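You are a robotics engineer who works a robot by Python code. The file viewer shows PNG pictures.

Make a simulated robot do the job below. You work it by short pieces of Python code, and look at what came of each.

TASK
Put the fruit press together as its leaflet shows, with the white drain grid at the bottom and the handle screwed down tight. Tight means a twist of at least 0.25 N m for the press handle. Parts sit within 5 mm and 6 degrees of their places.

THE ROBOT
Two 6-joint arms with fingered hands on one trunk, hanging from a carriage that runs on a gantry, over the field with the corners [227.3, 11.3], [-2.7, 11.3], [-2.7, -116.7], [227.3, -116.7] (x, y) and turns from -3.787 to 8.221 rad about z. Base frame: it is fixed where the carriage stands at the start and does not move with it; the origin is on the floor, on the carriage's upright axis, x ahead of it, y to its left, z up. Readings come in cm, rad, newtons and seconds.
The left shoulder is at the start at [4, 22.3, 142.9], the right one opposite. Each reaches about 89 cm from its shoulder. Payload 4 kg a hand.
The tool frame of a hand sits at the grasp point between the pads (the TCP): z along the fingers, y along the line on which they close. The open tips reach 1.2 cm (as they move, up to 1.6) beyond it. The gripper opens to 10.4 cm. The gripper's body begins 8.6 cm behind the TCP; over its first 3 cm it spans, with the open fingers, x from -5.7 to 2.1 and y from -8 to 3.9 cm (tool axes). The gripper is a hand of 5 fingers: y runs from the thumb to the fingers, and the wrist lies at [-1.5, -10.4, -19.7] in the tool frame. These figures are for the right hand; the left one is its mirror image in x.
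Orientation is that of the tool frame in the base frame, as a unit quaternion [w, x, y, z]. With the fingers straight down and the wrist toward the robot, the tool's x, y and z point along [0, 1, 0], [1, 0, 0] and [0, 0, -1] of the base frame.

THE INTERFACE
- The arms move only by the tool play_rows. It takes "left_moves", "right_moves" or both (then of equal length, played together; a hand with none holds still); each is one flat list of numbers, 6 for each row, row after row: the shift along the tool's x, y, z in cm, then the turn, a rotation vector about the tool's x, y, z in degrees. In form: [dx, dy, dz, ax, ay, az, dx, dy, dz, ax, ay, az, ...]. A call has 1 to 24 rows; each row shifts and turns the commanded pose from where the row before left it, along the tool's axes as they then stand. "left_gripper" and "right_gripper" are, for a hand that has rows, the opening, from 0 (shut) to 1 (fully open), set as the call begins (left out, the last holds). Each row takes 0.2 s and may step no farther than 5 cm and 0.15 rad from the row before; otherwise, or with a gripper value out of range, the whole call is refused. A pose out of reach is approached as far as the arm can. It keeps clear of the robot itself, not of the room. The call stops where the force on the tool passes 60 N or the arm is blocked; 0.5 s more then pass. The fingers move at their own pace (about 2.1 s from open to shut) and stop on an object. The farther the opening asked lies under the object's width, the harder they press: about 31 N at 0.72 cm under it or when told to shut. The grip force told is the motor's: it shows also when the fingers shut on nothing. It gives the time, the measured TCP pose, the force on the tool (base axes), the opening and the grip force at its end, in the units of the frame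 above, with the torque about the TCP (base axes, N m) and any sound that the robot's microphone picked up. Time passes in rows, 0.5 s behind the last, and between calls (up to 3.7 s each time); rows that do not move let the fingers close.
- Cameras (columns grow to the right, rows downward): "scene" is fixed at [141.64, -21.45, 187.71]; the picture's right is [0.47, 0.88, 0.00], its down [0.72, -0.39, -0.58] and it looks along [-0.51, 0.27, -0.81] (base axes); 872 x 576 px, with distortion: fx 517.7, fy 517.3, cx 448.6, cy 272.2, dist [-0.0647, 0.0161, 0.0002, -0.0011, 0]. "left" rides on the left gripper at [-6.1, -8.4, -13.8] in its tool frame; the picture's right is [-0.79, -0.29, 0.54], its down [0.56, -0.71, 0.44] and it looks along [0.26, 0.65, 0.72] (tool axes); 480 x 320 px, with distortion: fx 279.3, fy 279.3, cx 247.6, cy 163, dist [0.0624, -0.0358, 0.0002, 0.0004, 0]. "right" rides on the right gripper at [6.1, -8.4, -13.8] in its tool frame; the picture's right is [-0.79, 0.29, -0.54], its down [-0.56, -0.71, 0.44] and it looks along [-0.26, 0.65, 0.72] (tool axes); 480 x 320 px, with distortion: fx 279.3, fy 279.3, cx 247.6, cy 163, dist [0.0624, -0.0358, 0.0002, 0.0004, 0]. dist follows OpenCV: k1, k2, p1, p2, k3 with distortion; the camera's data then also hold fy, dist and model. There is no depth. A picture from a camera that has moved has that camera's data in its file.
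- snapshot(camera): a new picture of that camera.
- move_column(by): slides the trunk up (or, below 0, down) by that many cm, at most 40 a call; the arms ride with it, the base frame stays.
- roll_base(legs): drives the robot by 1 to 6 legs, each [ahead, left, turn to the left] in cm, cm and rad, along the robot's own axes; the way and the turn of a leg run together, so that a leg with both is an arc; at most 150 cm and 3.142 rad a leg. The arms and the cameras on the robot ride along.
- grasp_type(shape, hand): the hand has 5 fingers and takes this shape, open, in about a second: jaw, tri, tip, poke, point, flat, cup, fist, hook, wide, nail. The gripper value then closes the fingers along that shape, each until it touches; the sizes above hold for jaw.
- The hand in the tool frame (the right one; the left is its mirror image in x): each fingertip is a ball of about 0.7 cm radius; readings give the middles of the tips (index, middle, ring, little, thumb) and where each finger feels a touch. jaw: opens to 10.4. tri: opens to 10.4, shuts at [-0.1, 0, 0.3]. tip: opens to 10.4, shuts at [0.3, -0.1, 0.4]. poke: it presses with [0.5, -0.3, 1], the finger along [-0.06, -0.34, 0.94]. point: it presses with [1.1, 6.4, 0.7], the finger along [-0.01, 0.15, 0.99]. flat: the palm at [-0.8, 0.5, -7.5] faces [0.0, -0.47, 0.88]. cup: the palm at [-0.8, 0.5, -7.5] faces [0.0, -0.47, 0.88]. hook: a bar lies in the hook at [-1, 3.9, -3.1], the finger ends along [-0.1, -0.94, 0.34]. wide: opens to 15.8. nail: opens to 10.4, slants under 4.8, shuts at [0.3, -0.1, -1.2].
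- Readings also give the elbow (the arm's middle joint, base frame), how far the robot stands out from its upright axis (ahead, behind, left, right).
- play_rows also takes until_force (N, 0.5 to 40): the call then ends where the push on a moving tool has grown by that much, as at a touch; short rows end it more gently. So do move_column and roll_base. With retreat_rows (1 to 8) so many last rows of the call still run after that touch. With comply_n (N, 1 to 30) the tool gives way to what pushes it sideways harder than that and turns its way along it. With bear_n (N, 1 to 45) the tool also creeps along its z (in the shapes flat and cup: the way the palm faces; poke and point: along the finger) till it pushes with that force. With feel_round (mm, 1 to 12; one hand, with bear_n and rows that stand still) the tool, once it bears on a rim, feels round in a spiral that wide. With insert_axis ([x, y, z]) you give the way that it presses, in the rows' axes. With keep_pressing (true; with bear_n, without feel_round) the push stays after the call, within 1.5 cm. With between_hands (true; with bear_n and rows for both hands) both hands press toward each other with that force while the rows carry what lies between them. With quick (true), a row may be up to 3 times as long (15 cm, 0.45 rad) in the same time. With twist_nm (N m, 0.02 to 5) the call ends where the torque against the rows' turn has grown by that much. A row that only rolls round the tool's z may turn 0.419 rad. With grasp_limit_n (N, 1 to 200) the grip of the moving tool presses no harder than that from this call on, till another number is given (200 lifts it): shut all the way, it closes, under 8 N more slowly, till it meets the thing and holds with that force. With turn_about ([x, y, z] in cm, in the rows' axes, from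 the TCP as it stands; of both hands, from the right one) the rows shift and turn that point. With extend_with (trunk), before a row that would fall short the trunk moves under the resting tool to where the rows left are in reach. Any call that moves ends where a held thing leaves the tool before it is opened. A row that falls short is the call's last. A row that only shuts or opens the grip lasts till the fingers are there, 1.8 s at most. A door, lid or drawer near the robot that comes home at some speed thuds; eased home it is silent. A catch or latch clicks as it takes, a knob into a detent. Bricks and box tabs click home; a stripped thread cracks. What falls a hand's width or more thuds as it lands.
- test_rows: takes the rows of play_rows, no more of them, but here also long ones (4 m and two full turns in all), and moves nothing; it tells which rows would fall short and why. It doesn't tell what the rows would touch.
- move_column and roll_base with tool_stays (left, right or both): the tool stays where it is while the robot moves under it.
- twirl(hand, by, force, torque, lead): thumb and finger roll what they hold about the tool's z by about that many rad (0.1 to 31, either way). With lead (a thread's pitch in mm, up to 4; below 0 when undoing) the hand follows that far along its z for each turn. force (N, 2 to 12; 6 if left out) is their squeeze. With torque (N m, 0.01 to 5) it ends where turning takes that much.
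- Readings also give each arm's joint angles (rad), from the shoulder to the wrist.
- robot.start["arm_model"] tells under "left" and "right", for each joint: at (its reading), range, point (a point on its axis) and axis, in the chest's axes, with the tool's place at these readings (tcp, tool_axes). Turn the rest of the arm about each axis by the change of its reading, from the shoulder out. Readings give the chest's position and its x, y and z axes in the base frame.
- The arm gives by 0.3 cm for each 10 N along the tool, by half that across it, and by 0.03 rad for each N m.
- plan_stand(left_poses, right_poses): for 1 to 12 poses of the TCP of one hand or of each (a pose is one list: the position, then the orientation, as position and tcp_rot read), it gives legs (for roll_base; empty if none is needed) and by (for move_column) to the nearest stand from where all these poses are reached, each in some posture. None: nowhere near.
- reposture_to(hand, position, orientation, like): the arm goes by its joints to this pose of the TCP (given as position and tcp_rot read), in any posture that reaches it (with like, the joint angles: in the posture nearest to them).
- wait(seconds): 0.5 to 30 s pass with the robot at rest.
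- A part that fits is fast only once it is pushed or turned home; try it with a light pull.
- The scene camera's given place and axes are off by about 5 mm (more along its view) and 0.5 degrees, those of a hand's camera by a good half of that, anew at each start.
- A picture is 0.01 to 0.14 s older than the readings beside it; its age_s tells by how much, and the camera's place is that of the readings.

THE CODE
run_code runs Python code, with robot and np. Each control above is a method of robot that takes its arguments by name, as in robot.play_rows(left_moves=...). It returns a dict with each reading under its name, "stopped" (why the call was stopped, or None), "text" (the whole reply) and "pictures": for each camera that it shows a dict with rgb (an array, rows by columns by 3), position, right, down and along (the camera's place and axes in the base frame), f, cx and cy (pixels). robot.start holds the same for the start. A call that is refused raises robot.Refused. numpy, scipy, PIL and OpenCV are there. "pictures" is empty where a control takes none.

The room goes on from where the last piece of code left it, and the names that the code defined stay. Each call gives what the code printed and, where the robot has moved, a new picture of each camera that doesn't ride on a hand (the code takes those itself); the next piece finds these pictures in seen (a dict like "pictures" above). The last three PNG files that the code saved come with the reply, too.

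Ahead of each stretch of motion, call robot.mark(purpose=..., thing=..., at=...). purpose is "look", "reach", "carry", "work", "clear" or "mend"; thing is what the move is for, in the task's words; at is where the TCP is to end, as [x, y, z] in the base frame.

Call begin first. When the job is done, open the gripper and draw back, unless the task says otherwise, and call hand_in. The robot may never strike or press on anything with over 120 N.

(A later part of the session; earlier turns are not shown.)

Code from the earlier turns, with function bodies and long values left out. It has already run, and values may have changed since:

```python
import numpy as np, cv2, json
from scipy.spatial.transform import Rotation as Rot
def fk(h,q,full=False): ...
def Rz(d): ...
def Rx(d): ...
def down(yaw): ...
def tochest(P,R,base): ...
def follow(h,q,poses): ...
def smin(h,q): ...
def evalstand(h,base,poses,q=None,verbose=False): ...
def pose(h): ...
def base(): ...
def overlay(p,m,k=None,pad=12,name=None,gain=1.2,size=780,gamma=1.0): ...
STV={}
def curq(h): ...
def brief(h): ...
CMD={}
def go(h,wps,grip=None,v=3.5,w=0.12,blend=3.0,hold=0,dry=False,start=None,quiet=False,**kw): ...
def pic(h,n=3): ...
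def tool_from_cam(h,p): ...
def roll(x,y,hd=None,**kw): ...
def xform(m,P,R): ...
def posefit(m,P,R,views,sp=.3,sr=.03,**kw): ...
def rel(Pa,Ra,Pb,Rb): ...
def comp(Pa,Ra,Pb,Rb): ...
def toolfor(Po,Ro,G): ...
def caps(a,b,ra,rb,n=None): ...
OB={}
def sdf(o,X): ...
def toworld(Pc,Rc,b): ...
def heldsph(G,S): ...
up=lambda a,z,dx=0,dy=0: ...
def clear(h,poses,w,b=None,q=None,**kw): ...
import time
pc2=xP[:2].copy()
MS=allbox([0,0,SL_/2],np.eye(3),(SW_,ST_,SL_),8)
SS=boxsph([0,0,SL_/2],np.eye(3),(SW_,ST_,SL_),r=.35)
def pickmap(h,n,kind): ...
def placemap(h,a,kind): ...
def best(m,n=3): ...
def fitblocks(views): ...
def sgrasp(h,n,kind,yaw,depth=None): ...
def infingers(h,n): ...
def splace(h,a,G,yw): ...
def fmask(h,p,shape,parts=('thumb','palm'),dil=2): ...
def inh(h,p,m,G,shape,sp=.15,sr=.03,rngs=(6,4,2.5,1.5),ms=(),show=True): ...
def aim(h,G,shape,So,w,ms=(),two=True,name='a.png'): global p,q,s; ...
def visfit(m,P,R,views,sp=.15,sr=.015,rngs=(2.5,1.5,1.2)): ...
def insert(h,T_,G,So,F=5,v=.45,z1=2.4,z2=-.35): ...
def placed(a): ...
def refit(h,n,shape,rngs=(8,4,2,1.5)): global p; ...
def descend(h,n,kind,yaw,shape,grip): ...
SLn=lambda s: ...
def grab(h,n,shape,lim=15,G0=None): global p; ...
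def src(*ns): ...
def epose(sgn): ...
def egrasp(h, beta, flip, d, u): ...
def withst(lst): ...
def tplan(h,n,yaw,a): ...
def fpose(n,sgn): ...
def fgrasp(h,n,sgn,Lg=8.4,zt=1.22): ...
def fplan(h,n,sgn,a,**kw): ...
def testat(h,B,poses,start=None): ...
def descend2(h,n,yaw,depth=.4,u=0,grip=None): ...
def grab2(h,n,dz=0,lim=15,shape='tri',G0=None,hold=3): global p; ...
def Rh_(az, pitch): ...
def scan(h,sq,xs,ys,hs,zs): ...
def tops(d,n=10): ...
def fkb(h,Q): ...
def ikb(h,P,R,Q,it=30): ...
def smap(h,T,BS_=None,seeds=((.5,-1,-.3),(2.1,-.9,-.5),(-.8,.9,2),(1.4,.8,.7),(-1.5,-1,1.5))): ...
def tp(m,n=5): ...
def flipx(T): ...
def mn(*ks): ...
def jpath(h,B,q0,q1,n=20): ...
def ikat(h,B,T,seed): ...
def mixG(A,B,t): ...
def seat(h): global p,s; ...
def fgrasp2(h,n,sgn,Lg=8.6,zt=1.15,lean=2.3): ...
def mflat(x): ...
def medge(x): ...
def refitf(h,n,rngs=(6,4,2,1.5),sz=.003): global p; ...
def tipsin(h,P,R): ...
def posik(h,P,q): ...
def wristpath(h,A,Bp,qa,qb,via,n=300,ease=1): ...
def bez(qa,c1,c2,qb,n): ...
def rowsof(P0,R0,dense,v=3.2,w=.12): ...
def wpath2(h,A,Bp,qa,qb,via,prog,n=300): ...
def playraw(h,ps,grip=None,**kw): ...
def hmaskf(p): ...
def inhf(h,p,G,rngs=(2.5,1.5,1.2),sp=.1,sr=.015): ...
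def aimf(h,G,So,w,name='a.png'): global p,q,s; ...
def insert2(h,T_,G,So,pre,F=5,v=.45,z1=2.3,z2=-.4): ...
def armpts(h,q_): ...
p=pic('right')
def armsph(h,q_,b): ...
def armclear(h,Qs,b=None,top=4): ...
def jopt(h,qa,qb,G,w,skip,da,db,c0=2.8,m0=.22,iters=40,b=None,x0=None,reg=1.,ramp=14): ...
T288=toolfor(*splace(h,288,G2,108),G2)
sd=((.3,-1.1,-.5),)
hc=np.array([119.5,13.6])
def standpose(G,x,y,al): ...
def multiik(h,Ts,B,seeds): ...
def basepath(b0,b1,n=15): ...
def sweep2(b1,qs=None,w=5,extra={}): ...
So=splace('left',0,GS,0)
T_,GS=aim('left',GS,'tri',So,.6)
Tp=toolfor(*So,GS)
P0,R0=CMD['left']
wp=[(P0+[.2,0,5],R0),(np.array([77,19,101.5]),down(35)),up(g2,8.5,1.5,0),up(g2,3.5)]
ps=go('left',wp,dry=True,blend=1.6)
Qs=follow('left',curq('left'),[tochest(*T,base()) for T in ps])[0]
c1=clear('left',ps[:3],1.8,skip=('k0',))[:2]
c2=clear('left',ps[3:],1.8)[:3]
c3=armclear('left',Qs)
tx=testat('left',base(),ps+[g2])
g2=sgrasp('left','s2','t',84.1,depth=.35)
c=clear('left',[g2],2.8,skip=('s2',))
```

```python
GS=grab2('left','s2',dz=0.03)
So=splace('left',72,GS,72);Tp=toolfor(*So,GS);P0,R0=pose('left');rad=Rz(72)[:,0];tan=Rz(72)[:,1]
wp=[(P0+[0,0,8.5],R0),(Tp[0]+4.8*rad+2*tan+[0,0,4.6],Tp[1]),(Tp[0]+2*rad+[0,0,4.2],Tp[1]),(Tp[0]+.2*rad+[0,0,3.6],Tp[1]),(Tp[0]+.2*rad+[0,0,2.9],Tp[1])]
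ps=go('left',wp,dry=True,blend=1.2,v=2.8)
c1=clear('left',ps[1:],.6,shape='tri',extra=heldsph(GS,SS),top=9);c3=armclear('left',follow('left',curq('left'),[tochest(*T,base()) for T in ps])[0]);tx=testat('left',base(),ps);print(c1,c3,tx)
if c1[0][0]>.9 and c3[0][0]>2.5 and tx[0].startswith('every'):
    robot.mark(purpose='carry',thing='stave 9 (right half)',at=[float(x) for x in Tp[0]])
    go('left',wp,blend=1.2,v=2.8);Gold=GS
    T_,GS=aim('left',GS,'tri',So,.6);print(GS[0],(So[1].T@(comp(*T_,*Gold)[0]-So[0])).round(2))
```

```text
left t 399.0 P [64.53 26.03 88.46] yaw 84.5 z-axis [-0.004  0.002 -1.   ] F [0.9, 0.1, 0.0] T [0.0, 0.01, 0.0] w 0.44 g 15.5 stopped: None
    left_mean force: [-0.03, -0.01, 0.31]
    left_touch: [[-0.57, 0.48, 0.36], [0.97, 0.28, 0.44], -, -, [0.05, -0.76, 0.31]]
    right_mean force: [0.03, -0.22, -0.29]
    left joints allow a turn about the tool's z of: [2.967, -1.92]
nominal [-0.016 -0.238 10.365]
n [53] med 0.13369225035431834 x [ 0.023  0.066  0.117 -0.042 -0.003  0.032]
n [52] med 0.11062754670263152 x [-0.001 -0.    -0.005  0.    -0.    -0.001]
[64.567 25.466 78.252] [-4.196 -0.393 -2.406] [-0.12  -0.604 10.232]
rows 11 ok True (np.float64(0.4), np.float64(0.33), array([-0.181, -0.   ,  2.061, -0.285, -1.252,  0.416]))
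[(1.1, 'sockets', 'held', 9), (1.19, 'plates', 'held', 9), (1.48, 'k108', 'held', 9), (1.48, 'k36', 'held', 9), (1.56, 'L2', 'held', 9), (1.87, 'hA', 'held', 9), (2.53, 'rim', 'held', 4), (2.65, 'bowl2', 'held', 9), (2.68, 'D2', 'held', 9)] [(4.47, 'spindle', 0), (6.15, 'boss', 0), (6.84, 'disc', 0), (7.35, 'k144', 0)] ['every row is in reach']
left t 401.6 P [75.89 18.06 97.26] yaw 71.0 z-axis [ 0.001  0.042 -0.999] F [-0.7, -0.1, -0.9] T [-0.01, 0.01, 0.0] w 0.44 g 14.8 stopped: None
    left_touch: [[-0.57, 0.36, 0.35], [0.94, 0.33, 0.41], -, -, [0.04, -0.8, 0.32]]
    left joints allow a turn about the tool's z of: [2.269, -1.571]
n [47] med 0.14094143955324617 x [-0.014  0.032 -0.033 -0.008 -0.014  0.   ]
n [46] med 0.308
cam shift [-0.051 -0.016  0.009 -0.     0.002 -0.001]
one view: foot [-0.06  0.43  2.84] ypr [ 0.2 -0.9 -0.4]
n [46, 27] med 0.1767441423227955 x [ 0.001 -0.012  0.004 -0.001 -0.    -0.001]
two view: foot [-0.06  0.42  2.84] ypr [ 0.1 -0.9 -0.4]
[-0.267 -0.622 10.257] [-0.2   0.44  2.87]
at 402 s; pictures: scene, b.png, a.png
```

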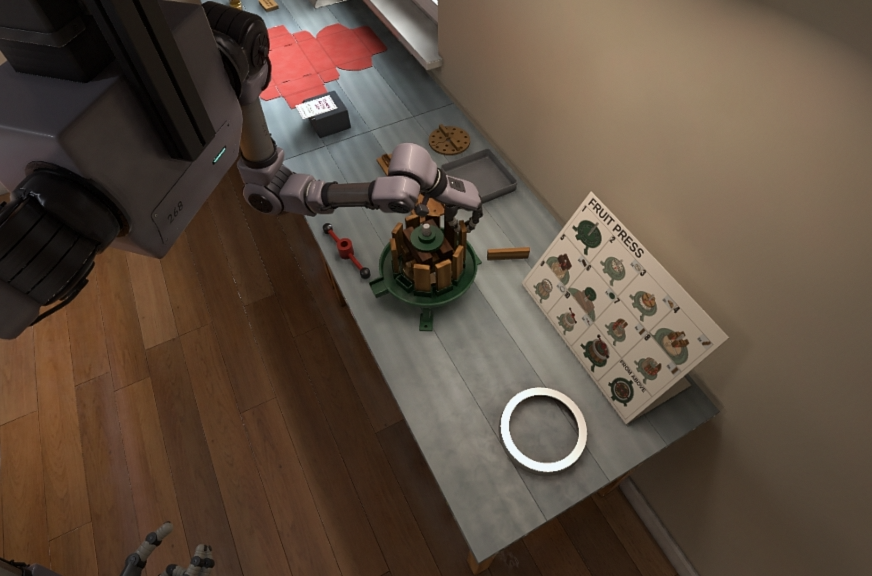

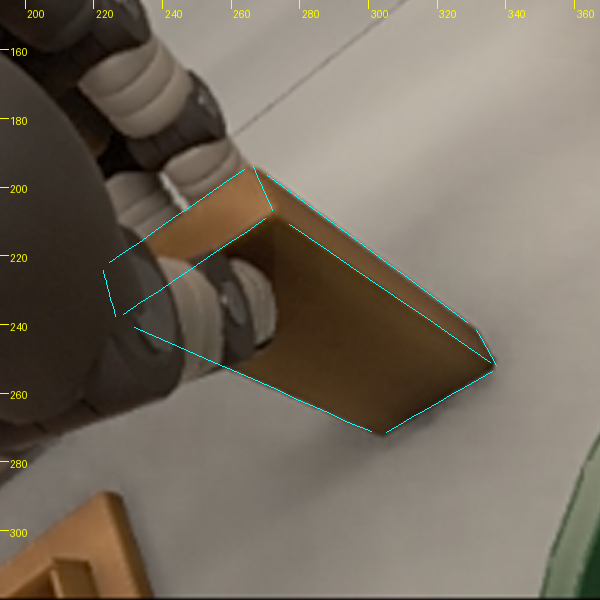

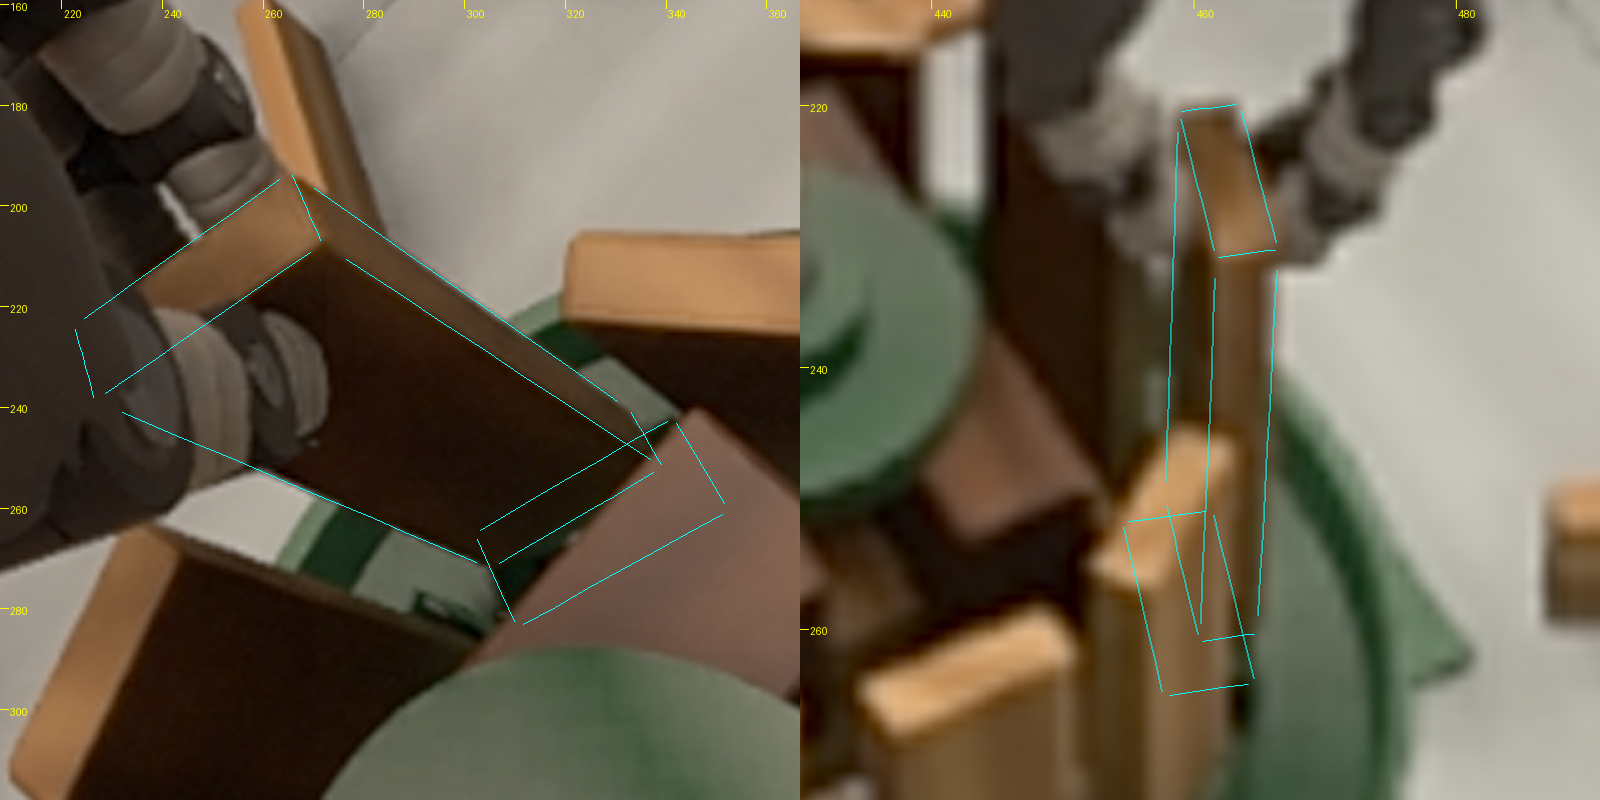

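```python
r=insert2('left',T_,GS,(So[0]+.05*rad,So[1]),2.6,z1=2.25);seat('left')
```

```text
left t 404.2 P [75.87 17.56 94.51] yaw 70.8 z-axis [-0.009  0.056 -0.998] F [0.0, -1.0, 0.9] T [0.0, -0.01, 0.0] w 0.49 g 14.7 stopped: stopped in row 10 (left hand): the force on the tool changed by as much as was asked; the commanded pose now lies on the row's line, as far along as the tool got
    left_touch: [[-0.63, 0.33, 0.34], [1.03, 0.27, 0.43], -, -, [0.06, -0.76, 0.24]]
    left joints allow a turn about the tool's z of: [2.269, -1.745]
    stopped in row 10 (left hand): the force on the tool changed by as much as was asked; the commanded pose now lies on the row's line, as far along as the tool got
foot above floor by arm 0.09
at 404 s; pictures: scene, a.png
```

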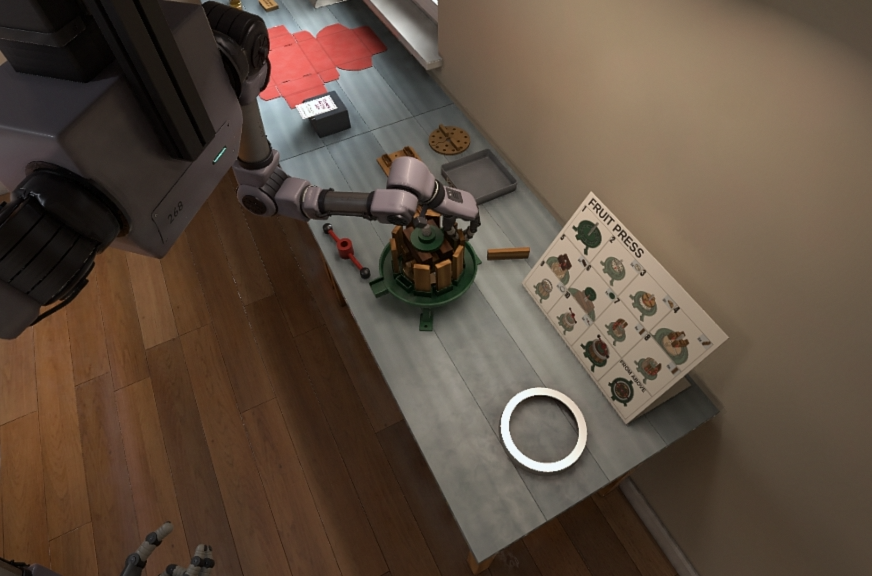

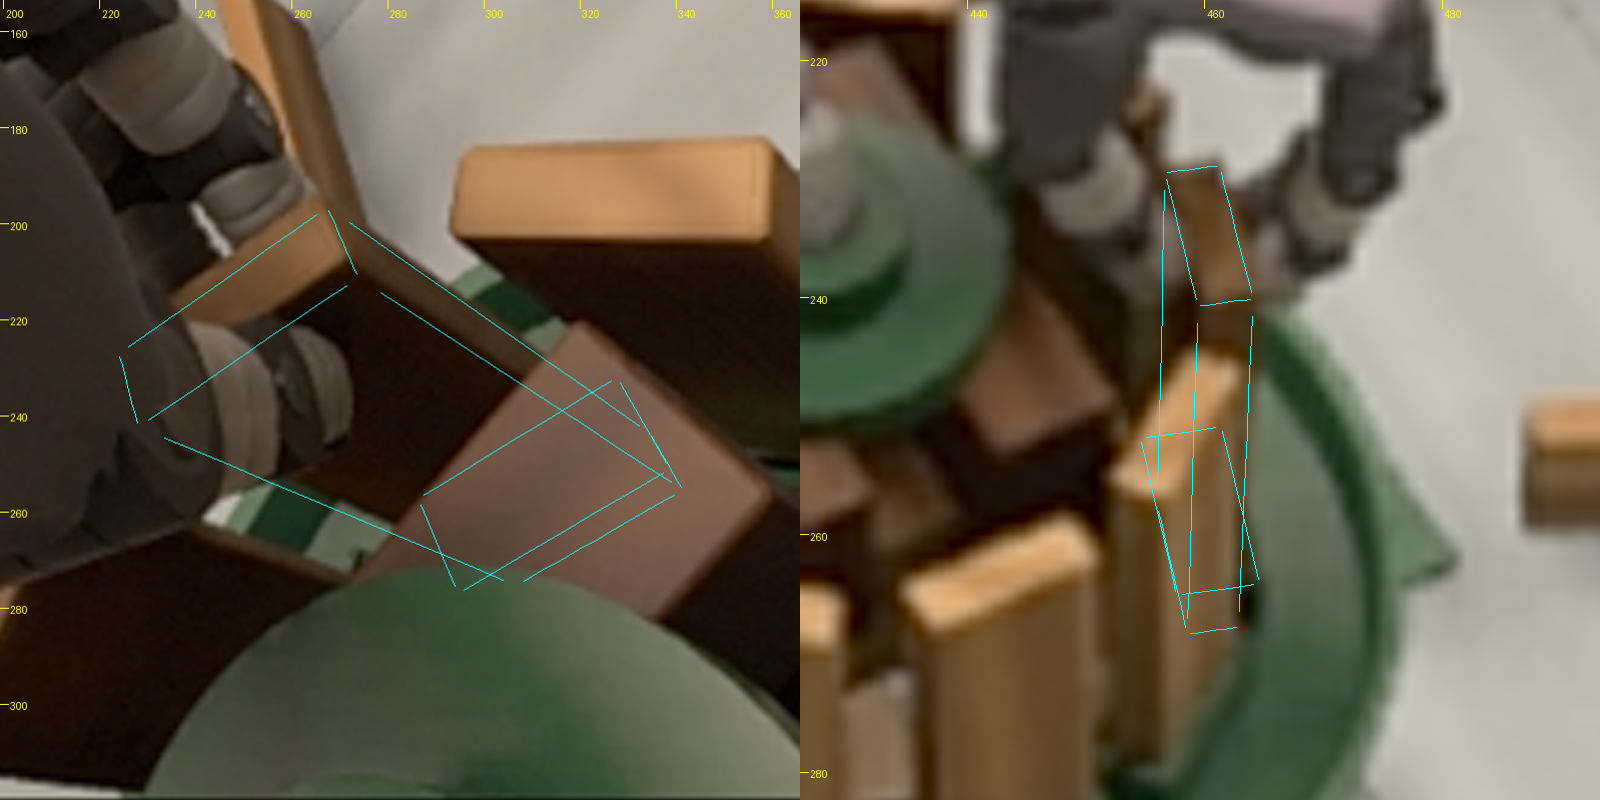

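```python
P0,R0=pose('left');CMD.clear()
robot.mark(purpose='clear',thing='stave 9 (right half)',at=[float(x) for x in P0+[0,0,4]])
go('left',[(P0+[0,0,.1],R0)],grip=.17,hold=2,quiet=True);placed(72);P0,R0=CMD['left']
GeB=egrasp('left',88,1,1.7,.45);geB=toolfor(*epose(-1),GeB)
wp=[(P0+[0,.4,4],R0),(np.array([75.6,26,98.5]),down(20)),up(geB,11,.3,.6),up(geB,3.5)]
ps=go('left',wp,dry=True,blend=1.8);Qs=follow('left',curq('left'),[tochest(*T,base()) for T in ps+[geB]])[0]
c1=clear('left',ps[:3],1.8,skip=('k72',))[:2];c2=clear('left',ps[3:],1.8)[:3];c3=armclear('left',Qs);tx=testat('left',base(),ps+[geB]);print(c1,c2,c3,tx,clear('left',[geB],2.8))
if c1[0][0]>.6 and c2[0][0]>1.5 and c3[0][0]>2.5 and tx[0].startswith('every'):
    robot.mark(purpose='reach',thing='stave 10 (lying on its edge)',at=[float(x) for x in geB[0]])
    go('left',wp,blend=1.8);print(refitf('left','e1'))
```

```text
rows 19 ok True (np.float64(0.39), np.float64(0.24), array([ 0.367,  0.436,  1.015,  1.063, -1.367, -1.595]))
[(1.8, 'disc', 'thumb', 0), (1.92, 'D2', 'thumb', 0)] [(1.76, 'e1', 'index', 15), (2.83, 'k72', 'thumb', 0), (3.3, 'rim', 'index', 15)] [(9.99, 'leaflet', 19), (10.13, 'k108', 19), (10.24, 'k144', 19), (10.82, 'spindle', 19)] ['every row is in reach'] [(0.84, 'e1', 'thumb', 0), (1.43, 'table', 'index', 0), (2.24, 'foot90', 'index', 0), (2.93, 'rim', 'index', 0)]
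left t 409.6 P [75.04 27.84 84.04] yaw -24.7 z-axis [ 0.014  0.03  -0.999] F [-0.3, -0.3, -0.1] T [0.0, 0.05, -0.01] w 1.81 g 0.0 stopped: None
    left joints allow a turn about the tool's z of: [0.524, -3.84]
n [41] med 0.15257764374163407 x [76.681 31.583 65.447 78.12 ]
0.22073849384532504
at 410 s; pictures: scene, a.png
```

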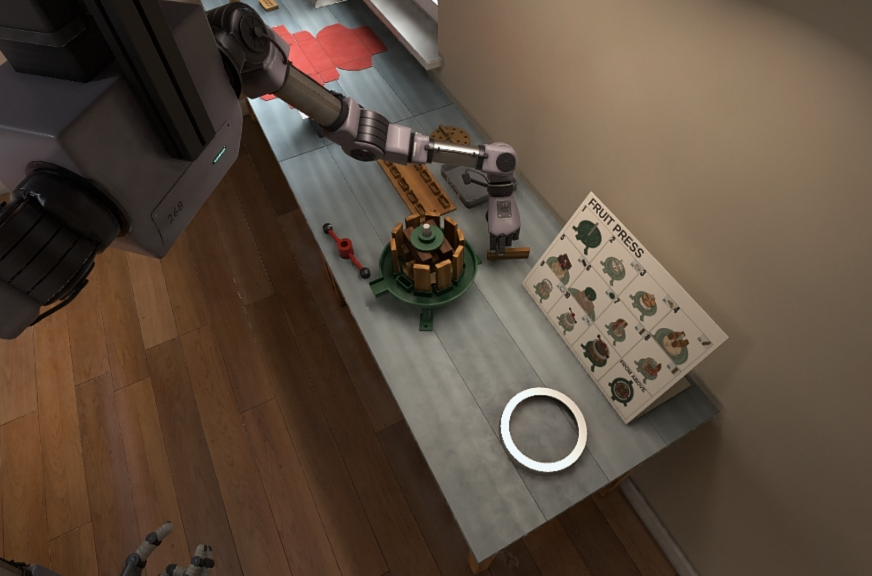

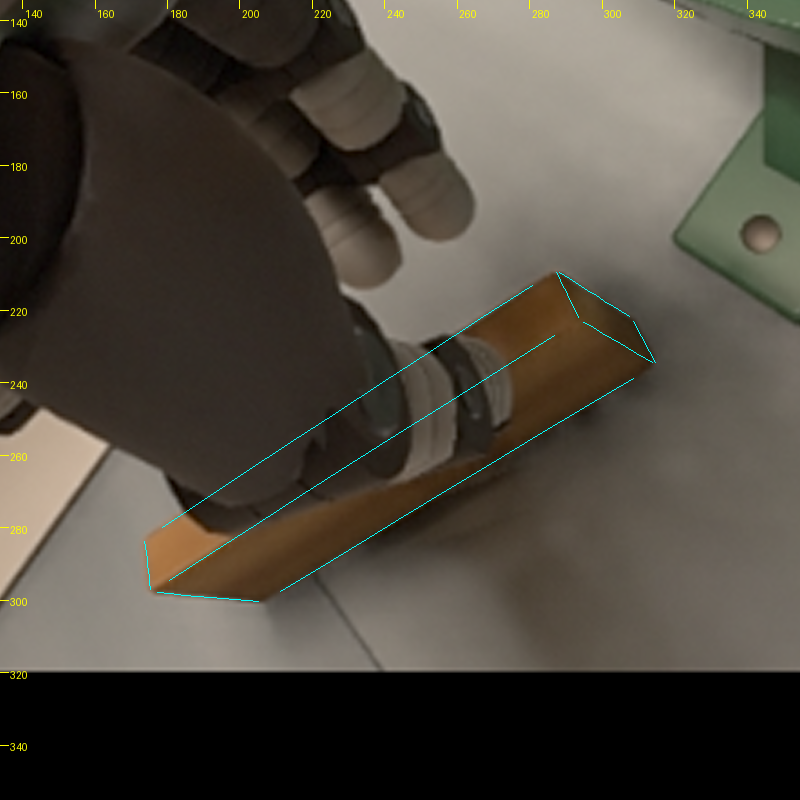

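```python
geB=toolfor(*epose(-1),GeB);CMD['left']=tool_from_cam('left',p)
go('left',[up(geB,2.6),geB],v=1.3,blend=.4,grip=.28)
print(refitf('left','e1',rngs=(4,2,1.5)),tipsin('left',*epose(-1)))
```

```text
left t 410.7 P [75.   27.79 80.59] yaw -24.7 z-axis [ 0.014  0.03  -0.999] F [-0.3, 0.6, 0.0] T [-0.03, -0.02, -0.02] w 2.65 g 0.1 stopped: None
    left joints allow a turn about the tool's z of: [0.175, -3.491]
n [28] med 0.16138533478162165 x [76.52  31.384 65.268 78.12 ]
0.2563246498873581 [[0.25, -2.43, 9.86], [0.4, -2.43, 8.18], [0.41, 1.86, 9.14]]
at 411 s; pictures: scene, a.png
```

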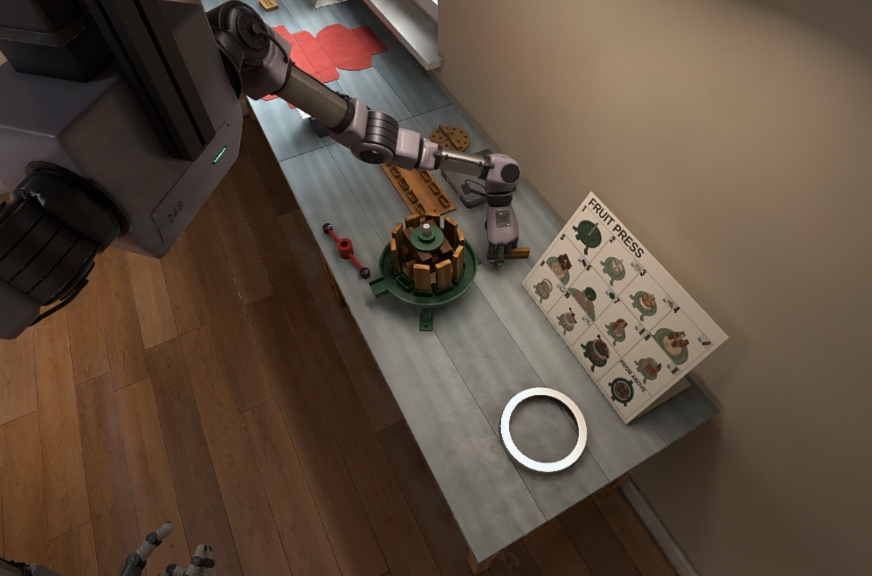

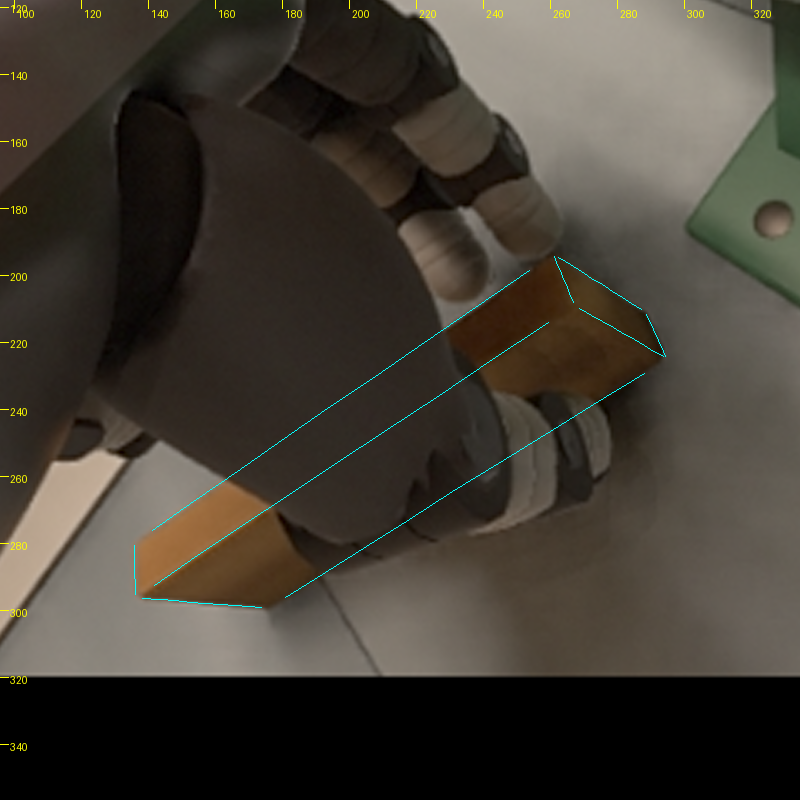

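```python
P,R=CMD['left'];CMD['left']=(P,R);go('left',[(P-.12*R[:,1],R)],grip=0,hold=3,grasp_limit_n=15)
p=pic('left');Pt,Rt=tool_from_cam('left',p);G=rel(Pt,Rt,*epose(-1));print('nominal',G[0])
PL1=np.array([(271,228),(262,220),(240,218),(228,212),(222,190),(195,155),(160,140),(118,140),(110,252),(138,255),(142,247),(178,268),(186,278),(215,275),(245,262),(268,250)])
def hmaskl(p):
    M=np.zeros(p['rgb'].shape[:2],np.uint8);cv2.fillPoly(M,[PL1.astype(np.int32)],1);return cv2.dilate(M,np.ones((4,4),np.uint8))>0
def inhe(p,G,rngs=(3,2,1.5),sp=.1,sr=.02):
    Pt,Rt=tool_from_cam('left',p);P,R=posefit(xform(MS,*G),Pt,Rt,[dict(p,mask=hmaskl(p))],sp,sr,rngs=rngs);return rel(Pt,Rt,*comp(P,R,*G))
GS=inhe(p,G,rngs=(6,4,2,1.5));Po,Ro=comp(Pt,Rt,*GS);print(GS[0],Po,Ro.round(3))
overlay(p,xform(MS,Po,Ro),name='a.png',gamma=.7,size=800,pad=30);OB.pop('e1',None)
```

```text
left t 412.0 P [74.87 27.89 80.69] yaw -24.7 z-axis [ 0.013  0.032 -0.999] F [-0.1, -0.7, 0.1] T [0.0, 0.01, 0.01] w 0.89 g 15.0 stopped: None
    left_mean force: [0.02, -0.07, 0.16]
    left_touch: [[-0.71, 0.58, 0.34], [1.05, 0.52, 0.41], -, -, [-0.05, -0.66, 0.3]]
    right_mean force: [0.02, -0.02, 0.25]
    left joints allow a turn about the tool's z of: [0.175, -3.491]
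nominal [ 9.06  -0.05   1.106]
n [55] med 0.13116498522746423 x [-0.059  0.076  0.249 -0.013  0.023  0.023]
[ 9.083 -0.355  1.054] [78.502 36.417 79.884] [[ 0.023 -0.917 -0.398]
 [ 0.014  0.398 -0.917]
 [ 1.     0.016  0.022]]
at 412 s; pictures: scene, a.png
```

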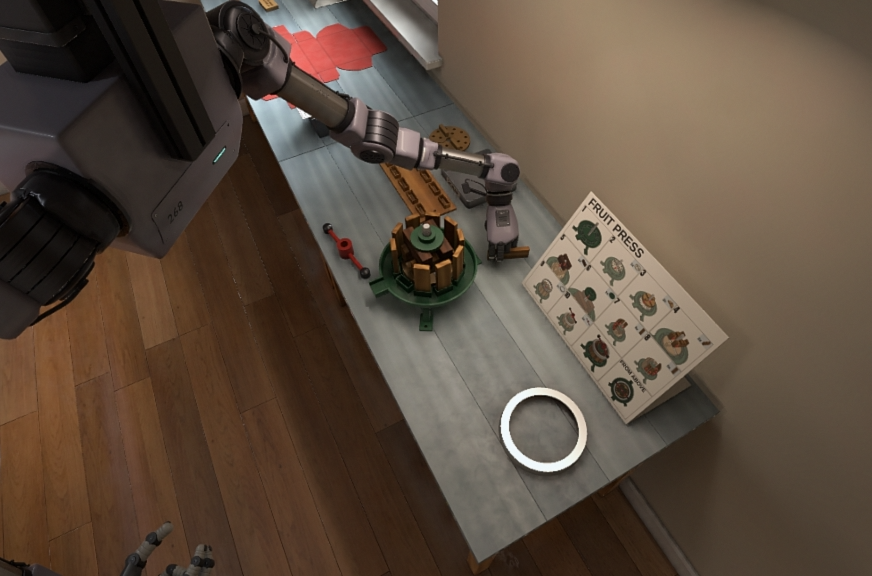

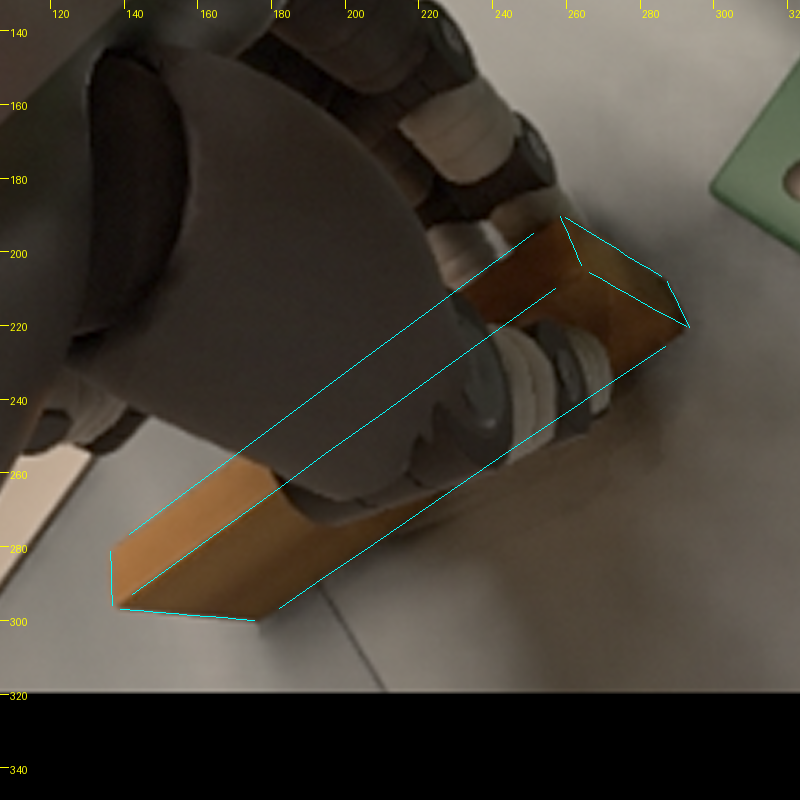

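```python
h='left';t=time.time()
B4=np.array([(x,y,hd,142.9) for x in range(92,125,3) for y in range(-51,-29,3) for hd in range(58,101,6)],float)
def hgr(c,phi,z,lean=8):return np.r_[c+8.2*Rz(phi)[:2,0],z],down(phi-180)@Rx(-lean)
M4=dict(T288=smap(h,T288,B4,seeds=sd)[0],T288u=smap(h,up(T288,5),B4,seeds=sd)[0],hp=smap(h,hgr(pc2,270,95.5),B4,seeds=sd)[0],hpu=smap(h,hgr(pc2,270,104),B4,seeds=sd)[0])
for phi in(190,210,230):M4['h%d'%phi]=np.minimum(smap(h,hgr(hc,phi,80.5),B4,seeds=sd)[0],smap(h,hgr(hc,phi,92),B4,seeds=sd)[0])
M4['hk']=np.maximum.reduce([M4['h%d'%k] for k in(190,210,230)])
SP=[(x,y,al) for x in(94,98,102) for y in(-2,3) for al in(10,25)];best_=np.full(len(B4),-1.);arg_=np.zeros(len(B4),int)
for j,c in enumerate(SP):
    T,O=standpose(GS,*c)
    cl_=clear(h,[T],3.5)[0]
    if cl_[0]<2:print(c,cl_);continue
    m=np.minimum(smap(h,T,B4,seeds=((2.1,-.9,-.5),))[0],smap(h,(np.array([c[0],c[1],90.]),down(c[2]+90)),B4,seeds=sd)[0]);arg_[m>best_]=j;best_=np.maximum(best_,m)
M4['su']=best_
for ks in(['T288','T288u','su','hk'],['T288','T288u','su','hk','hp','hpu']):
    m_=np.minimum.reduce([M4[k] for k in ks]);print(ks)
    for i in np.argsort(-m_)[:5]:print('  ',B4[i],SP[arg_[i]],{k:round(float(M4[k][i]),2) for k in M4})
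print(time.time()-t)
```

```text
(94, 3, 10) (-1.0, 'rim', 'palm', 0)
(94, 3, 25) (0.49, 'rim', 'palm', 0)
['T288', 'T288u', 'su', 'hk']
   [122.  -48.   82.  142.9] (98, -2, 10) {'T288': 0.8, 'T288u': 0.66, 'hp': 0.54, 'hpu': -1.0, 'h190': -1.0, 'h210': 0.36, 'h230': 0.21, 'hk': 0.36, 'su': 0.33}
   [122.  -39.   88.  142.9] (94, -2, 10) {'T288': 0.62, 'T288u': 0.48, 'hp': 0.43, 'hpu': -1.0, 'h190': 0.3, 'h210': 0.21, 'h230': 0.02, 'hk': 0.3, 'su': 0.33}
   [122.  -45.   82.  142.9] (98, -2, 10) {'T288': 0.72, 'T288u': 0.48, 'hp': 0.38, 'hpu': -1.0, 'h190': 0.17, 'h210': 0.35, 'h230': 0.18, 'hk': 0.35, 'su': 0.3}
   [122.  -42.   88.  142.9] (94, -2, 10) {'T288': 0.69, 'T288u': 0.56, 'hp': 0.6, 'hpu': -1.0, 'h190': 0.29, 'h210': 0.22, 'h230': 0.05, 'hk': 0.29, 'su': 0.34}
   [119.  -48.   82.  142.9] (94, -2, 10) {'T288': 0.76, 'T288u': 0.62, 'hp': 0.64, 'hpu': -1.0, 'h190': -1.0, 'h210': 0.29, 'h230': 0.13, 'hk': 0.29, 'su': 0.31}
['T288', 'T288u', 'su', 'hk', 'hp', 'hpu']
   [119.  -51.   82.  142.9] (98, -2, 10) {'T288': 0.86, 'T288u': 0.72, 'hp': 0.74, 'hpu': 0.35, 'h190': -1.0, 'h210': 0.3, 'h230': 0.16, 'hk': 0.3, 'su': 0.25}
   [116.  -51.   82.  142.9] (94, -2, 10) {'T288': 0.82, 'T288u': 0.69, 'hp': 0.77, 'hpu': 0.48, 'h190': -1.0, 'h210': 0.24, 'h230': 0.09, 'hk': 0.24, 'su': 0.27}
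   [122.  -45.   88.  142.9] (94, -2, 10) {'T288': 0.78, 'T288u': 0.64, 'hp': 0.72, 'hpu': 0.27, 'h190': -1.0, 'h210': 0.24, 'h230': 0.08, 'hk': 0.24, 'su': 0.23}
   [122.  -48.   88.  142.9] (94, -2, 25) {'T288': 0.84, 'T288u': 0.74, 'hp': 0.79, 'hpu': 0.56, 'h190': -1.0, 'h210': 0.25, 'h230': 0.1, 'hk': 0.25, 'su': 0.23}
   [122.  -51.   82.  142.9] (102, -2, 10) {'T288': 0.9, 'T288u': 0.76, 'hp': 0.64, 'hpu': 0.23, 'h190': -1.0, 'h210': 0.36, 'h230': 0.23, 'hk': 0.36, 'su': 0.22}
6.575790882110596
at 412 s; pictures: none, as the robot has not moved
```

```python
S4=(121.5,-47.5,81.5,142.9);Tsu,Osu=standpose(GS,98,-2,10)
qsu=ikat(h,S4,Tsu,[0,.4,1.2,2.1,-.9,-.5]);print(qsu,smin(h,qsu),armclear(h,[qsu],b=S4),clear(h,[Tsu],3.5))
P0,R0=pose(h);CMD[h]=(P0,R0);wp=[(P0+[0,.3,5],R0),(P0+[1,-1,21],Rz(12)@R0)]
ps=go(h,wp,dry=True,blend=2);Qs=follow(h,curq(h),[tochest(*T,base()) for T in ps])[0];ex=heldsph(GS,SS)
print(clear(h,ps[1:],.9,extra=ex),testat(h,base(),ps));sweep2(S4,{'left':Qs[-1]},w=1,extra={'left':ex})
print(toworld(*fk(h,Qs[-1]),S4)[0],Qs[-1])
```

```text
[ 0.028  0.475  0.761  2.535 -1.135 -0.792] 0.15623093828486403 [(0.4, 'spout', 0), (3.58, 'rim', 0), (4.35, 'table', 0), (4.49, 'bowl2', 0)] [(3.63, 'table', 'little', 0), (4.94, 'foot330', 'palm', 0), (5.08, 'rim', 'palm', 0), (5.57, 'bowl2', 'palm', 0)]
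rows 8 ok True (np.float64(0.55), np.float64(0.19), array([ 0.179,  0.668,  1.75 ,  1.179, -1.455, -0.88 ]))
[(3.8, 'rim', 'index', 0), (4.57, 'table', 'held', 0), (4.66, 'bowl2', 'index', 0), (4.84, 'foot90', 'held', 0)] ['every row is in reach']
left [(4.56, 'k36', 'held', 7), (4.67, 'k0', 'held', 8)] (14.79, 'wall', 0)
right [(42.8, 'table', 'little', 7), (58.33, 'hoop', 'middle', 2)] (58.64, 'table', 0)
[ 90.961   5.631 101.79 ] [ 0.179  0.668  1.75   1.179 -1.455 -0.88 ]
at 412 s; pictures: scene
```

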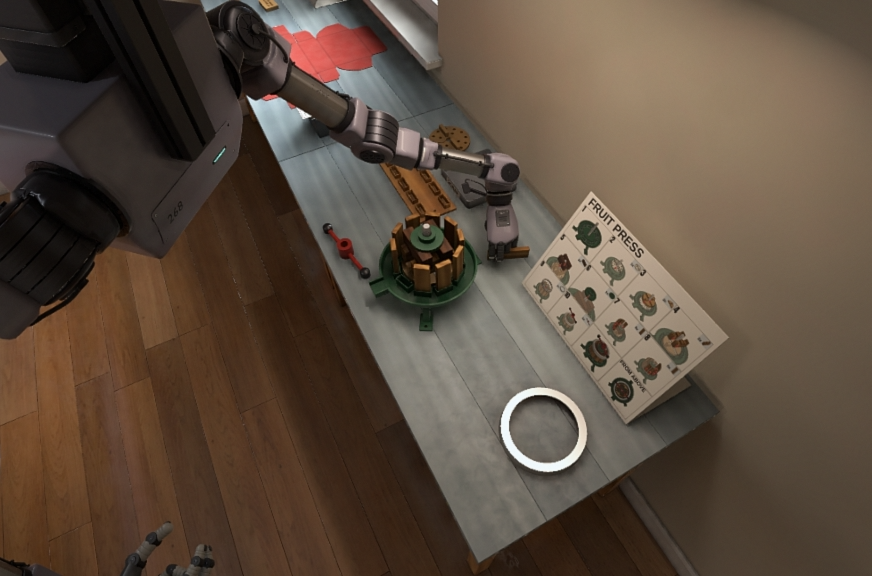

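```python
S_=armsph(h,qsu,S4);d=sdf(OB['spout'],S_[:,:3])-S_[:,3];print(S_[d.argmin()],Tsu[0],OB['spout'])
P,R,pts,axs=fk(h,qsu,True);print((pts@Rz(S4[2]).T+[S4[0],S4[1],S4[3]]).round(1),(axs@Rz(S4[2]).T).round(2))
o=[]
for B in[(121.5,-47.5,81.5,142.9),(123,-45,83,142.9),(125,-45,84,142.9),(123,-43,85,142.9)]:
  C_=[(x,y,al) for x in range(98,111,2) for y in(-4,-2,0,2) for al in(5,15,25,35)];Ts=[standpose(GS,*c)[0] for c in C_]
  sc,Q=multiik(h,Ts,B,((2.3,-1,-.6),))[0]
  for i in np.argsort(-sc)[:40]:
    if sc[i]<.2:break
    c=min(clear(h,[Ts[i]],3.5)[0][:3],armclear(h,[Q[i]],b=B)[0][:2])
    if c[0]>3:o.append((round(sc[i],2),B,C_[i],Q[i].round(2).tolist(),c))
for x_ in sorted(o,reverse=True)[:10]:print(x_)
```

```text
[75.541 -8.466 87.437  3.   ] [97.413 -1.957 87.252] ('box', array([73.36, -3.3 , 84.4 ]), array([[1., 0., 0.],
       [0., 1., 0.],
       [0., 0., 1.]]), array([2.1, 2.3, 1.2]))
[[107.  -41.3 142.9]
 [100.  -40.2 142.9]
 [ 85.  -34.1 112.4]
 [ 81.6 -28.7 104.3]
 [ 79.9 -15.9  86.6]
 [ 83.6 -11.8  86.4]] [[ 0.99 -0.15  0.  ]
 [ 0.15  0.99  0.03]
 [ 0.88 -0.12 -0.46]
 [ 0.22 -0.75  0.62]
 [-0.49  0.47  0.74]
 [-0.67 -0.74  0.03]]
(np.float64(0.57), (123, -43, 85, 142.9), (110, -2, 5), [-0.1, 0.3, 1.11, 2.28, -0.98, -0.69], (3.24, 'table'))
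(np.float64(0.56), (123, -43, 85, 142.9), (110, -4, 5), [-0.15, 0.3, 1.16, 2.3, -0.97, -0.7], (3.63, 'table', 'little'))
(np.float64(0.54), (123, -43, 85, 142.9), (108, -2, 5), [-0.09, 0.33, 1.07, 2.32, -1.01, -0.7], (3.26, 'table'))
(np.float64(0.54), (123, -45, 83, 142.9), (110, -2, 5), [-0.07, 0.32, 1.06, 2.32, -0.98, -0.71], (3.27, 'table'))
(np.float64(0.53), (125, -45, 84, 142.9), (110, -2, 5), [-0.04, 0.34, 1.01, 2.33, -1.02, -0.7], (3.27, 'table'))
(np.float64(0.53), (121.5, -47.5, 81.5, 142.9), (110, -4, 5), [-0.08, 0.31, 1.08, 2.34, -0.95, -0.72], (3.63, 'table', 'little'))
(np.float64(0.52), (123, -43, 85, 142.9), (108, -4, 5), [-0.15, 0.34, 1.12, 2.34, -1.01, -0.71], (3.63, 'table', 'little'))
(np.float64(0.52), (123, -45, 83, 142.9), (110, -4, 5), [-0.13, 0.32, 1.12, 2.34, -0.97, -0.72], (3.63, 'table', 'little'))
(np.float64(0.51), (125, -45, 84, 142.9), (110, -4, 5), [-0.1, 0.35, 1.07, 2.35, -1.01, -0.71], (3.63, 'table', 'little'))
(np.float64(0.51), (125, -45, 84, 142.9), (108, -2, 5), [-0.03, 0.37, 0.97, 2.36, -1.06, -0.71], (3.29, 'table'))
at 412 s; pictures: none, as the robot has not moved
```

```python
def armsph(h,q_,b):
    P,R,pts,axs=fk(h,q_,True);B=Rz(b[2]);pts=pts@B.T+[b[0],b[1],b[3]];axs=axs@B.T;L_=(pts[4]-pts[3])@axs[3];f_=axs[3]*np.sign(L_);e_=pts[3]+axs[3]*L_
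    return np.vstack([caps(pts[2]-axs[2]*1.5,pts[2]+axs[2]*1.5,6.3,6.3),caps(pts[2],pts[3],6,4.3),caps(pts[3],e_-5*f_,4,3),caps(e_-2*f_,pts[4],4.3,4.3),caps(pts[4]-axs[4]*2.5,pts[4]+axs[4]*2.5,4.3,4.3),caps(pts[1],pts[2],5,4.5)])
S4=(122.5,-46,82.5,142.9);Tsu,Osu=standpose(GS,105,-1,8)
qsu=ikat(h,S4,Tsu,[0,.4,1.2,2.1,-.9,-.5]);print(qsu,smin(h,qsu),armclear(h,[qsu],b=S4),clear(h,[Tsu],3.5))
gt=(np.array([105,-1,88.5]),down(98));sq=[up(gt,4),gt,up(gt,10),up(T288,5),T288,up(T288,6),hgr(hc,210,88),hgr(hc,210,80.5),hgr(hc,210,95)]
print(evalstand(h,S4,sq,verbose=True)[0])
sweep2(S4,{'left':Qs[-1]},w=1,extra={'left':ex})
robot.mark(purpose='carry',thing='stave 10, to stand it upright on the bench',at=[float(x) for x in Tsu[0]])
go(h,wp,blend=2)
roll(*S4[:3]);brief(h)
p=pic(h);G2_=inhe(p,GS);print(G2_[0],Rot.from_matrix(G2_[1]@GS[1].T).as_rotvec(degrees=True));overlay(p,xform(MS,*comp(*tool_from_cam(h,p),*G2_)),name='a.png',gamma=.7,size=800,pad=30)
```

```text
[-0.017  0.385  0.937  2.426 -1.022 -0.746] 0.19773631875316022 [(3.32, 'table', 0), (8.43, 'spout', 0), (9.77, 'rim', 0), (10.56, 'bowl2', 0)] [(3.63, 'table', 'little', 0), (9.04, 'spout', 'wrist', 0), (9.15, 'foot330', 'palm', 0), (9.98, 'rim', 'wrist', 0)]
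[-0.163 -0.245  1.902 -0.373 -1.095  0.212] 0.16 0.4
[-0.173 -0.214  1.778 -0.376 -0.973  0.276] 0.19 0.39
[-0.118 -0.296  2.062 -0.391 -1.28   0.121] 0.11 0.37
[-0.323  0.913  1.891  0.374 -0.986  0.872] 0.62 0.23
[-0.255  0.743  1.755  0.302 -0.931  0.732] 0.76 0.34
[-0.341  0.957  1.915  0.39  -0.988  0.91 ] 0.6 0.2
[ 0.255  0.03   1.396  0.68  -1.193 -1.024] 0.43 0.4
[ 0.328  0.032  1.061  0.773 -0.997 -1.223] 0.43 0.29
[ 0.25   0.031  1.619  0.641 -1.364 -0.885] 0.43 0.45
0.10531977507668755
left [(4.59, 'k36', 'held', 6), (4.78, 'k0', 'held', 8)] (14.79, 'wall', 0)
right [(42.13, 'table', 'little', 7), (58.03, 'hoop', 'middle', 4)] (57.85, 'table', 0)
left t 414.1 P [ 75.98  26.82 101.7 ] yaw -12.4 z-axis [ 0.004  0.037 -0.999] F [0.4, 0.2, -0.2] T [0.02, 0.02, 0.03] w 0.89 g 15.4 stopped: None
    left_touch: [[-0.7, 0.6, 0.35], [0.99, 0.58, 0.27], -, -, [0.04, -0.6, 0.33]]
    left joints allow a turn about the tool's z of: [0.698, -2.967]
base [123.33 -45.93  82.84 142.78] None []
left t 417.4 P [ 91.87   6.46 101.58] yaw 23.8 z-axis [-0.017  0.033 -0.999] F [0.1, -0.5, 0.5] T [-0.04, 0.04, 0.0] w 0.89 g 14.8 stopped: None
    left_touch: [[-0.68, 0.56, 0.3], [1.06, 0.56, 0.28], -, -, [0.04, -0.59, 0.33]]
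n [55] med 0.14725258415981013 x [ 0.051  0.071 -0.022 -0.014  0.011  0.006]
[ 9.115 -0.349  1.149] [ 0.939 -0.496 -0.32 ]
at 417 s; pictures: scene, a.png
```

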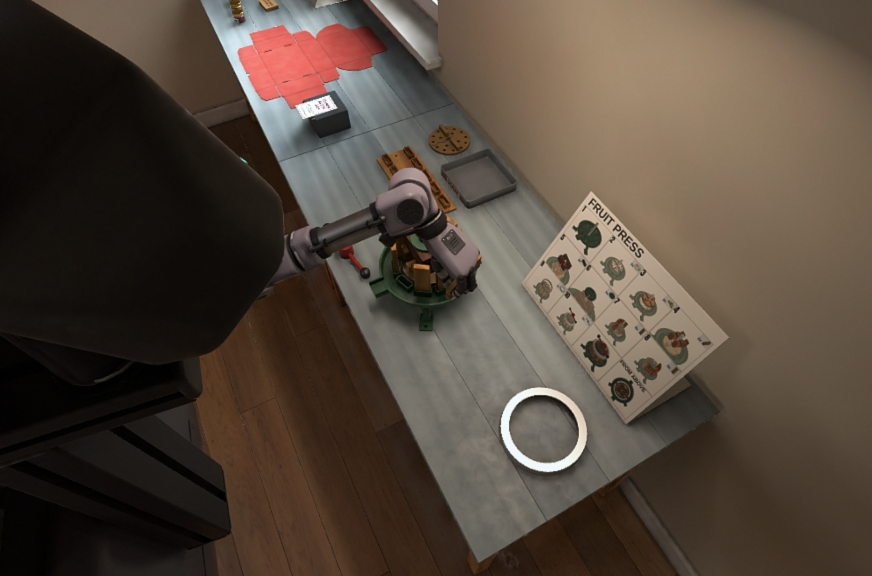

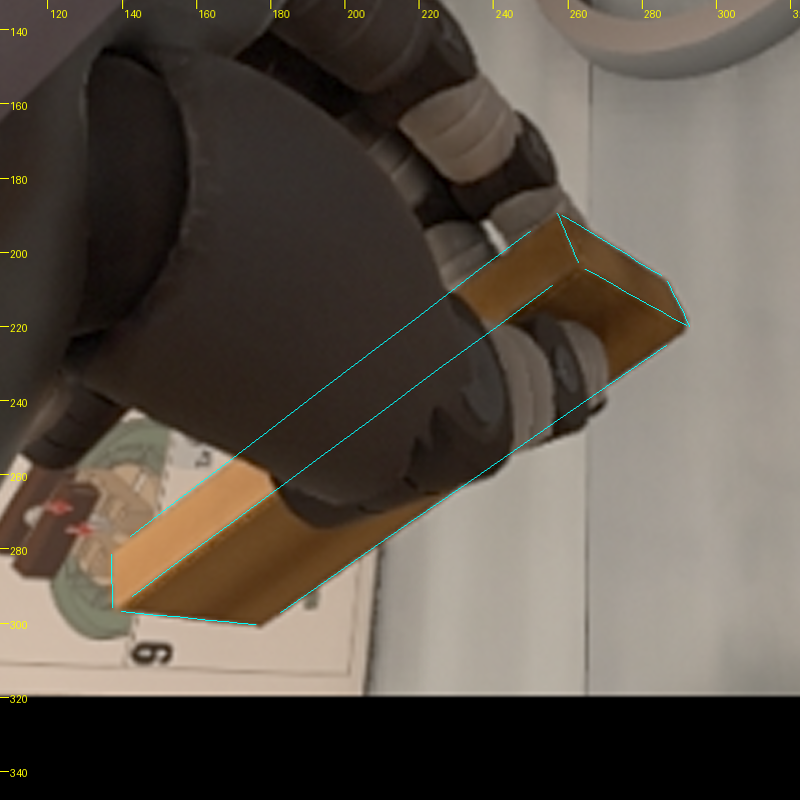

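```python
GS=G2_;b=base();C_=[(x,y,al) for x in range(94,108,1) for y in(-4,-2,0,2) for al in(-20,-10,0,10,20)];Ts=[standpose(GS,*c)[0] for c in C_]
sc,Q=multiik(h,Ts,b,((2.3,-1,-.6),))[0];sc2,Q2=multiik(h,[(np.array([c[0],c[1],95.]),down(c[2]+90)) for c in C_],b,((-.3,-1.1,.2),))[0];o=[]
for i in np.argsort(-np.minimum(sc,sc2))[:90]:
    c=min(clear(h,[Ts[i]],3.5)[0][:3],armclear(h,[Q[i]],b=b)[0][:2])
    if c[0]>2.8:o.append((round(min(sc[i],sc2[i]),2),round(sc[i],2),C_[i],Q[i].round(2).tolist(),round(Q2[i][1],2),c))
for x_ in o[:8]:print(x_)
```

```text
(np.float64(0.34), np.float64(0.34), (98, 0, 10), [0.07, 0.48, 0.7, 2.51, -1.16, -0.79], np.float64(0.03), (3.49, 'table'))
(np.float64(0.34), np.float64(0.34), (99, -4, 0), [0.06, 0.49, 0.71, 2.4, -1.3, -0.76], np.float64(0.05), (3.71, 'table', 'little'))
(np.float64(0.33), np.float64(0.38), (100, -4, 0), [0.04, 0.48, 0.76, 2.4, -1.27, -0.75], np.float64(0.0), (3.71, 'table', 'little'))
(np.float64(0.32), np.float64(0.35), (99, 0, 10), [0.05, 0.47, 0.75, 2.51, -1.13, -0.79], np.float64(-0.01), (3.48, 'table'))
(np.float64(0.31), np.float64(0.31), (98, -2, 10), [-0.01, 0.49, 0.79, 2.55, -1.14, -0.8], np.float64(0.02), (3.71, 'table', 'little'))
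(np.float64(0.31), np.float64(0.32), (99, -2, 10), [-0.02, 0.48, 0.83, 2.55, -1.11, -0.79], np.float64(-0.02), (3.71, 'table', 'little'))
(np.float64(0.31), np.float64(0.31), (97, -2, 10), [0.01, 0.51, 0.75, 2.55, -1.17, -0.8], np.float64(0.07), (3.71, 'table', 'little'))
(np.float64(0.31), np.float64(0.31), (96, -2, 10), [0.03, 0.52, 0.7, 2.56, -1.2, -0.81], np.float64(0.11), (3.62, 'rim', 'palm'))
at 417 s; pictures: none, as the robot has not moved
```

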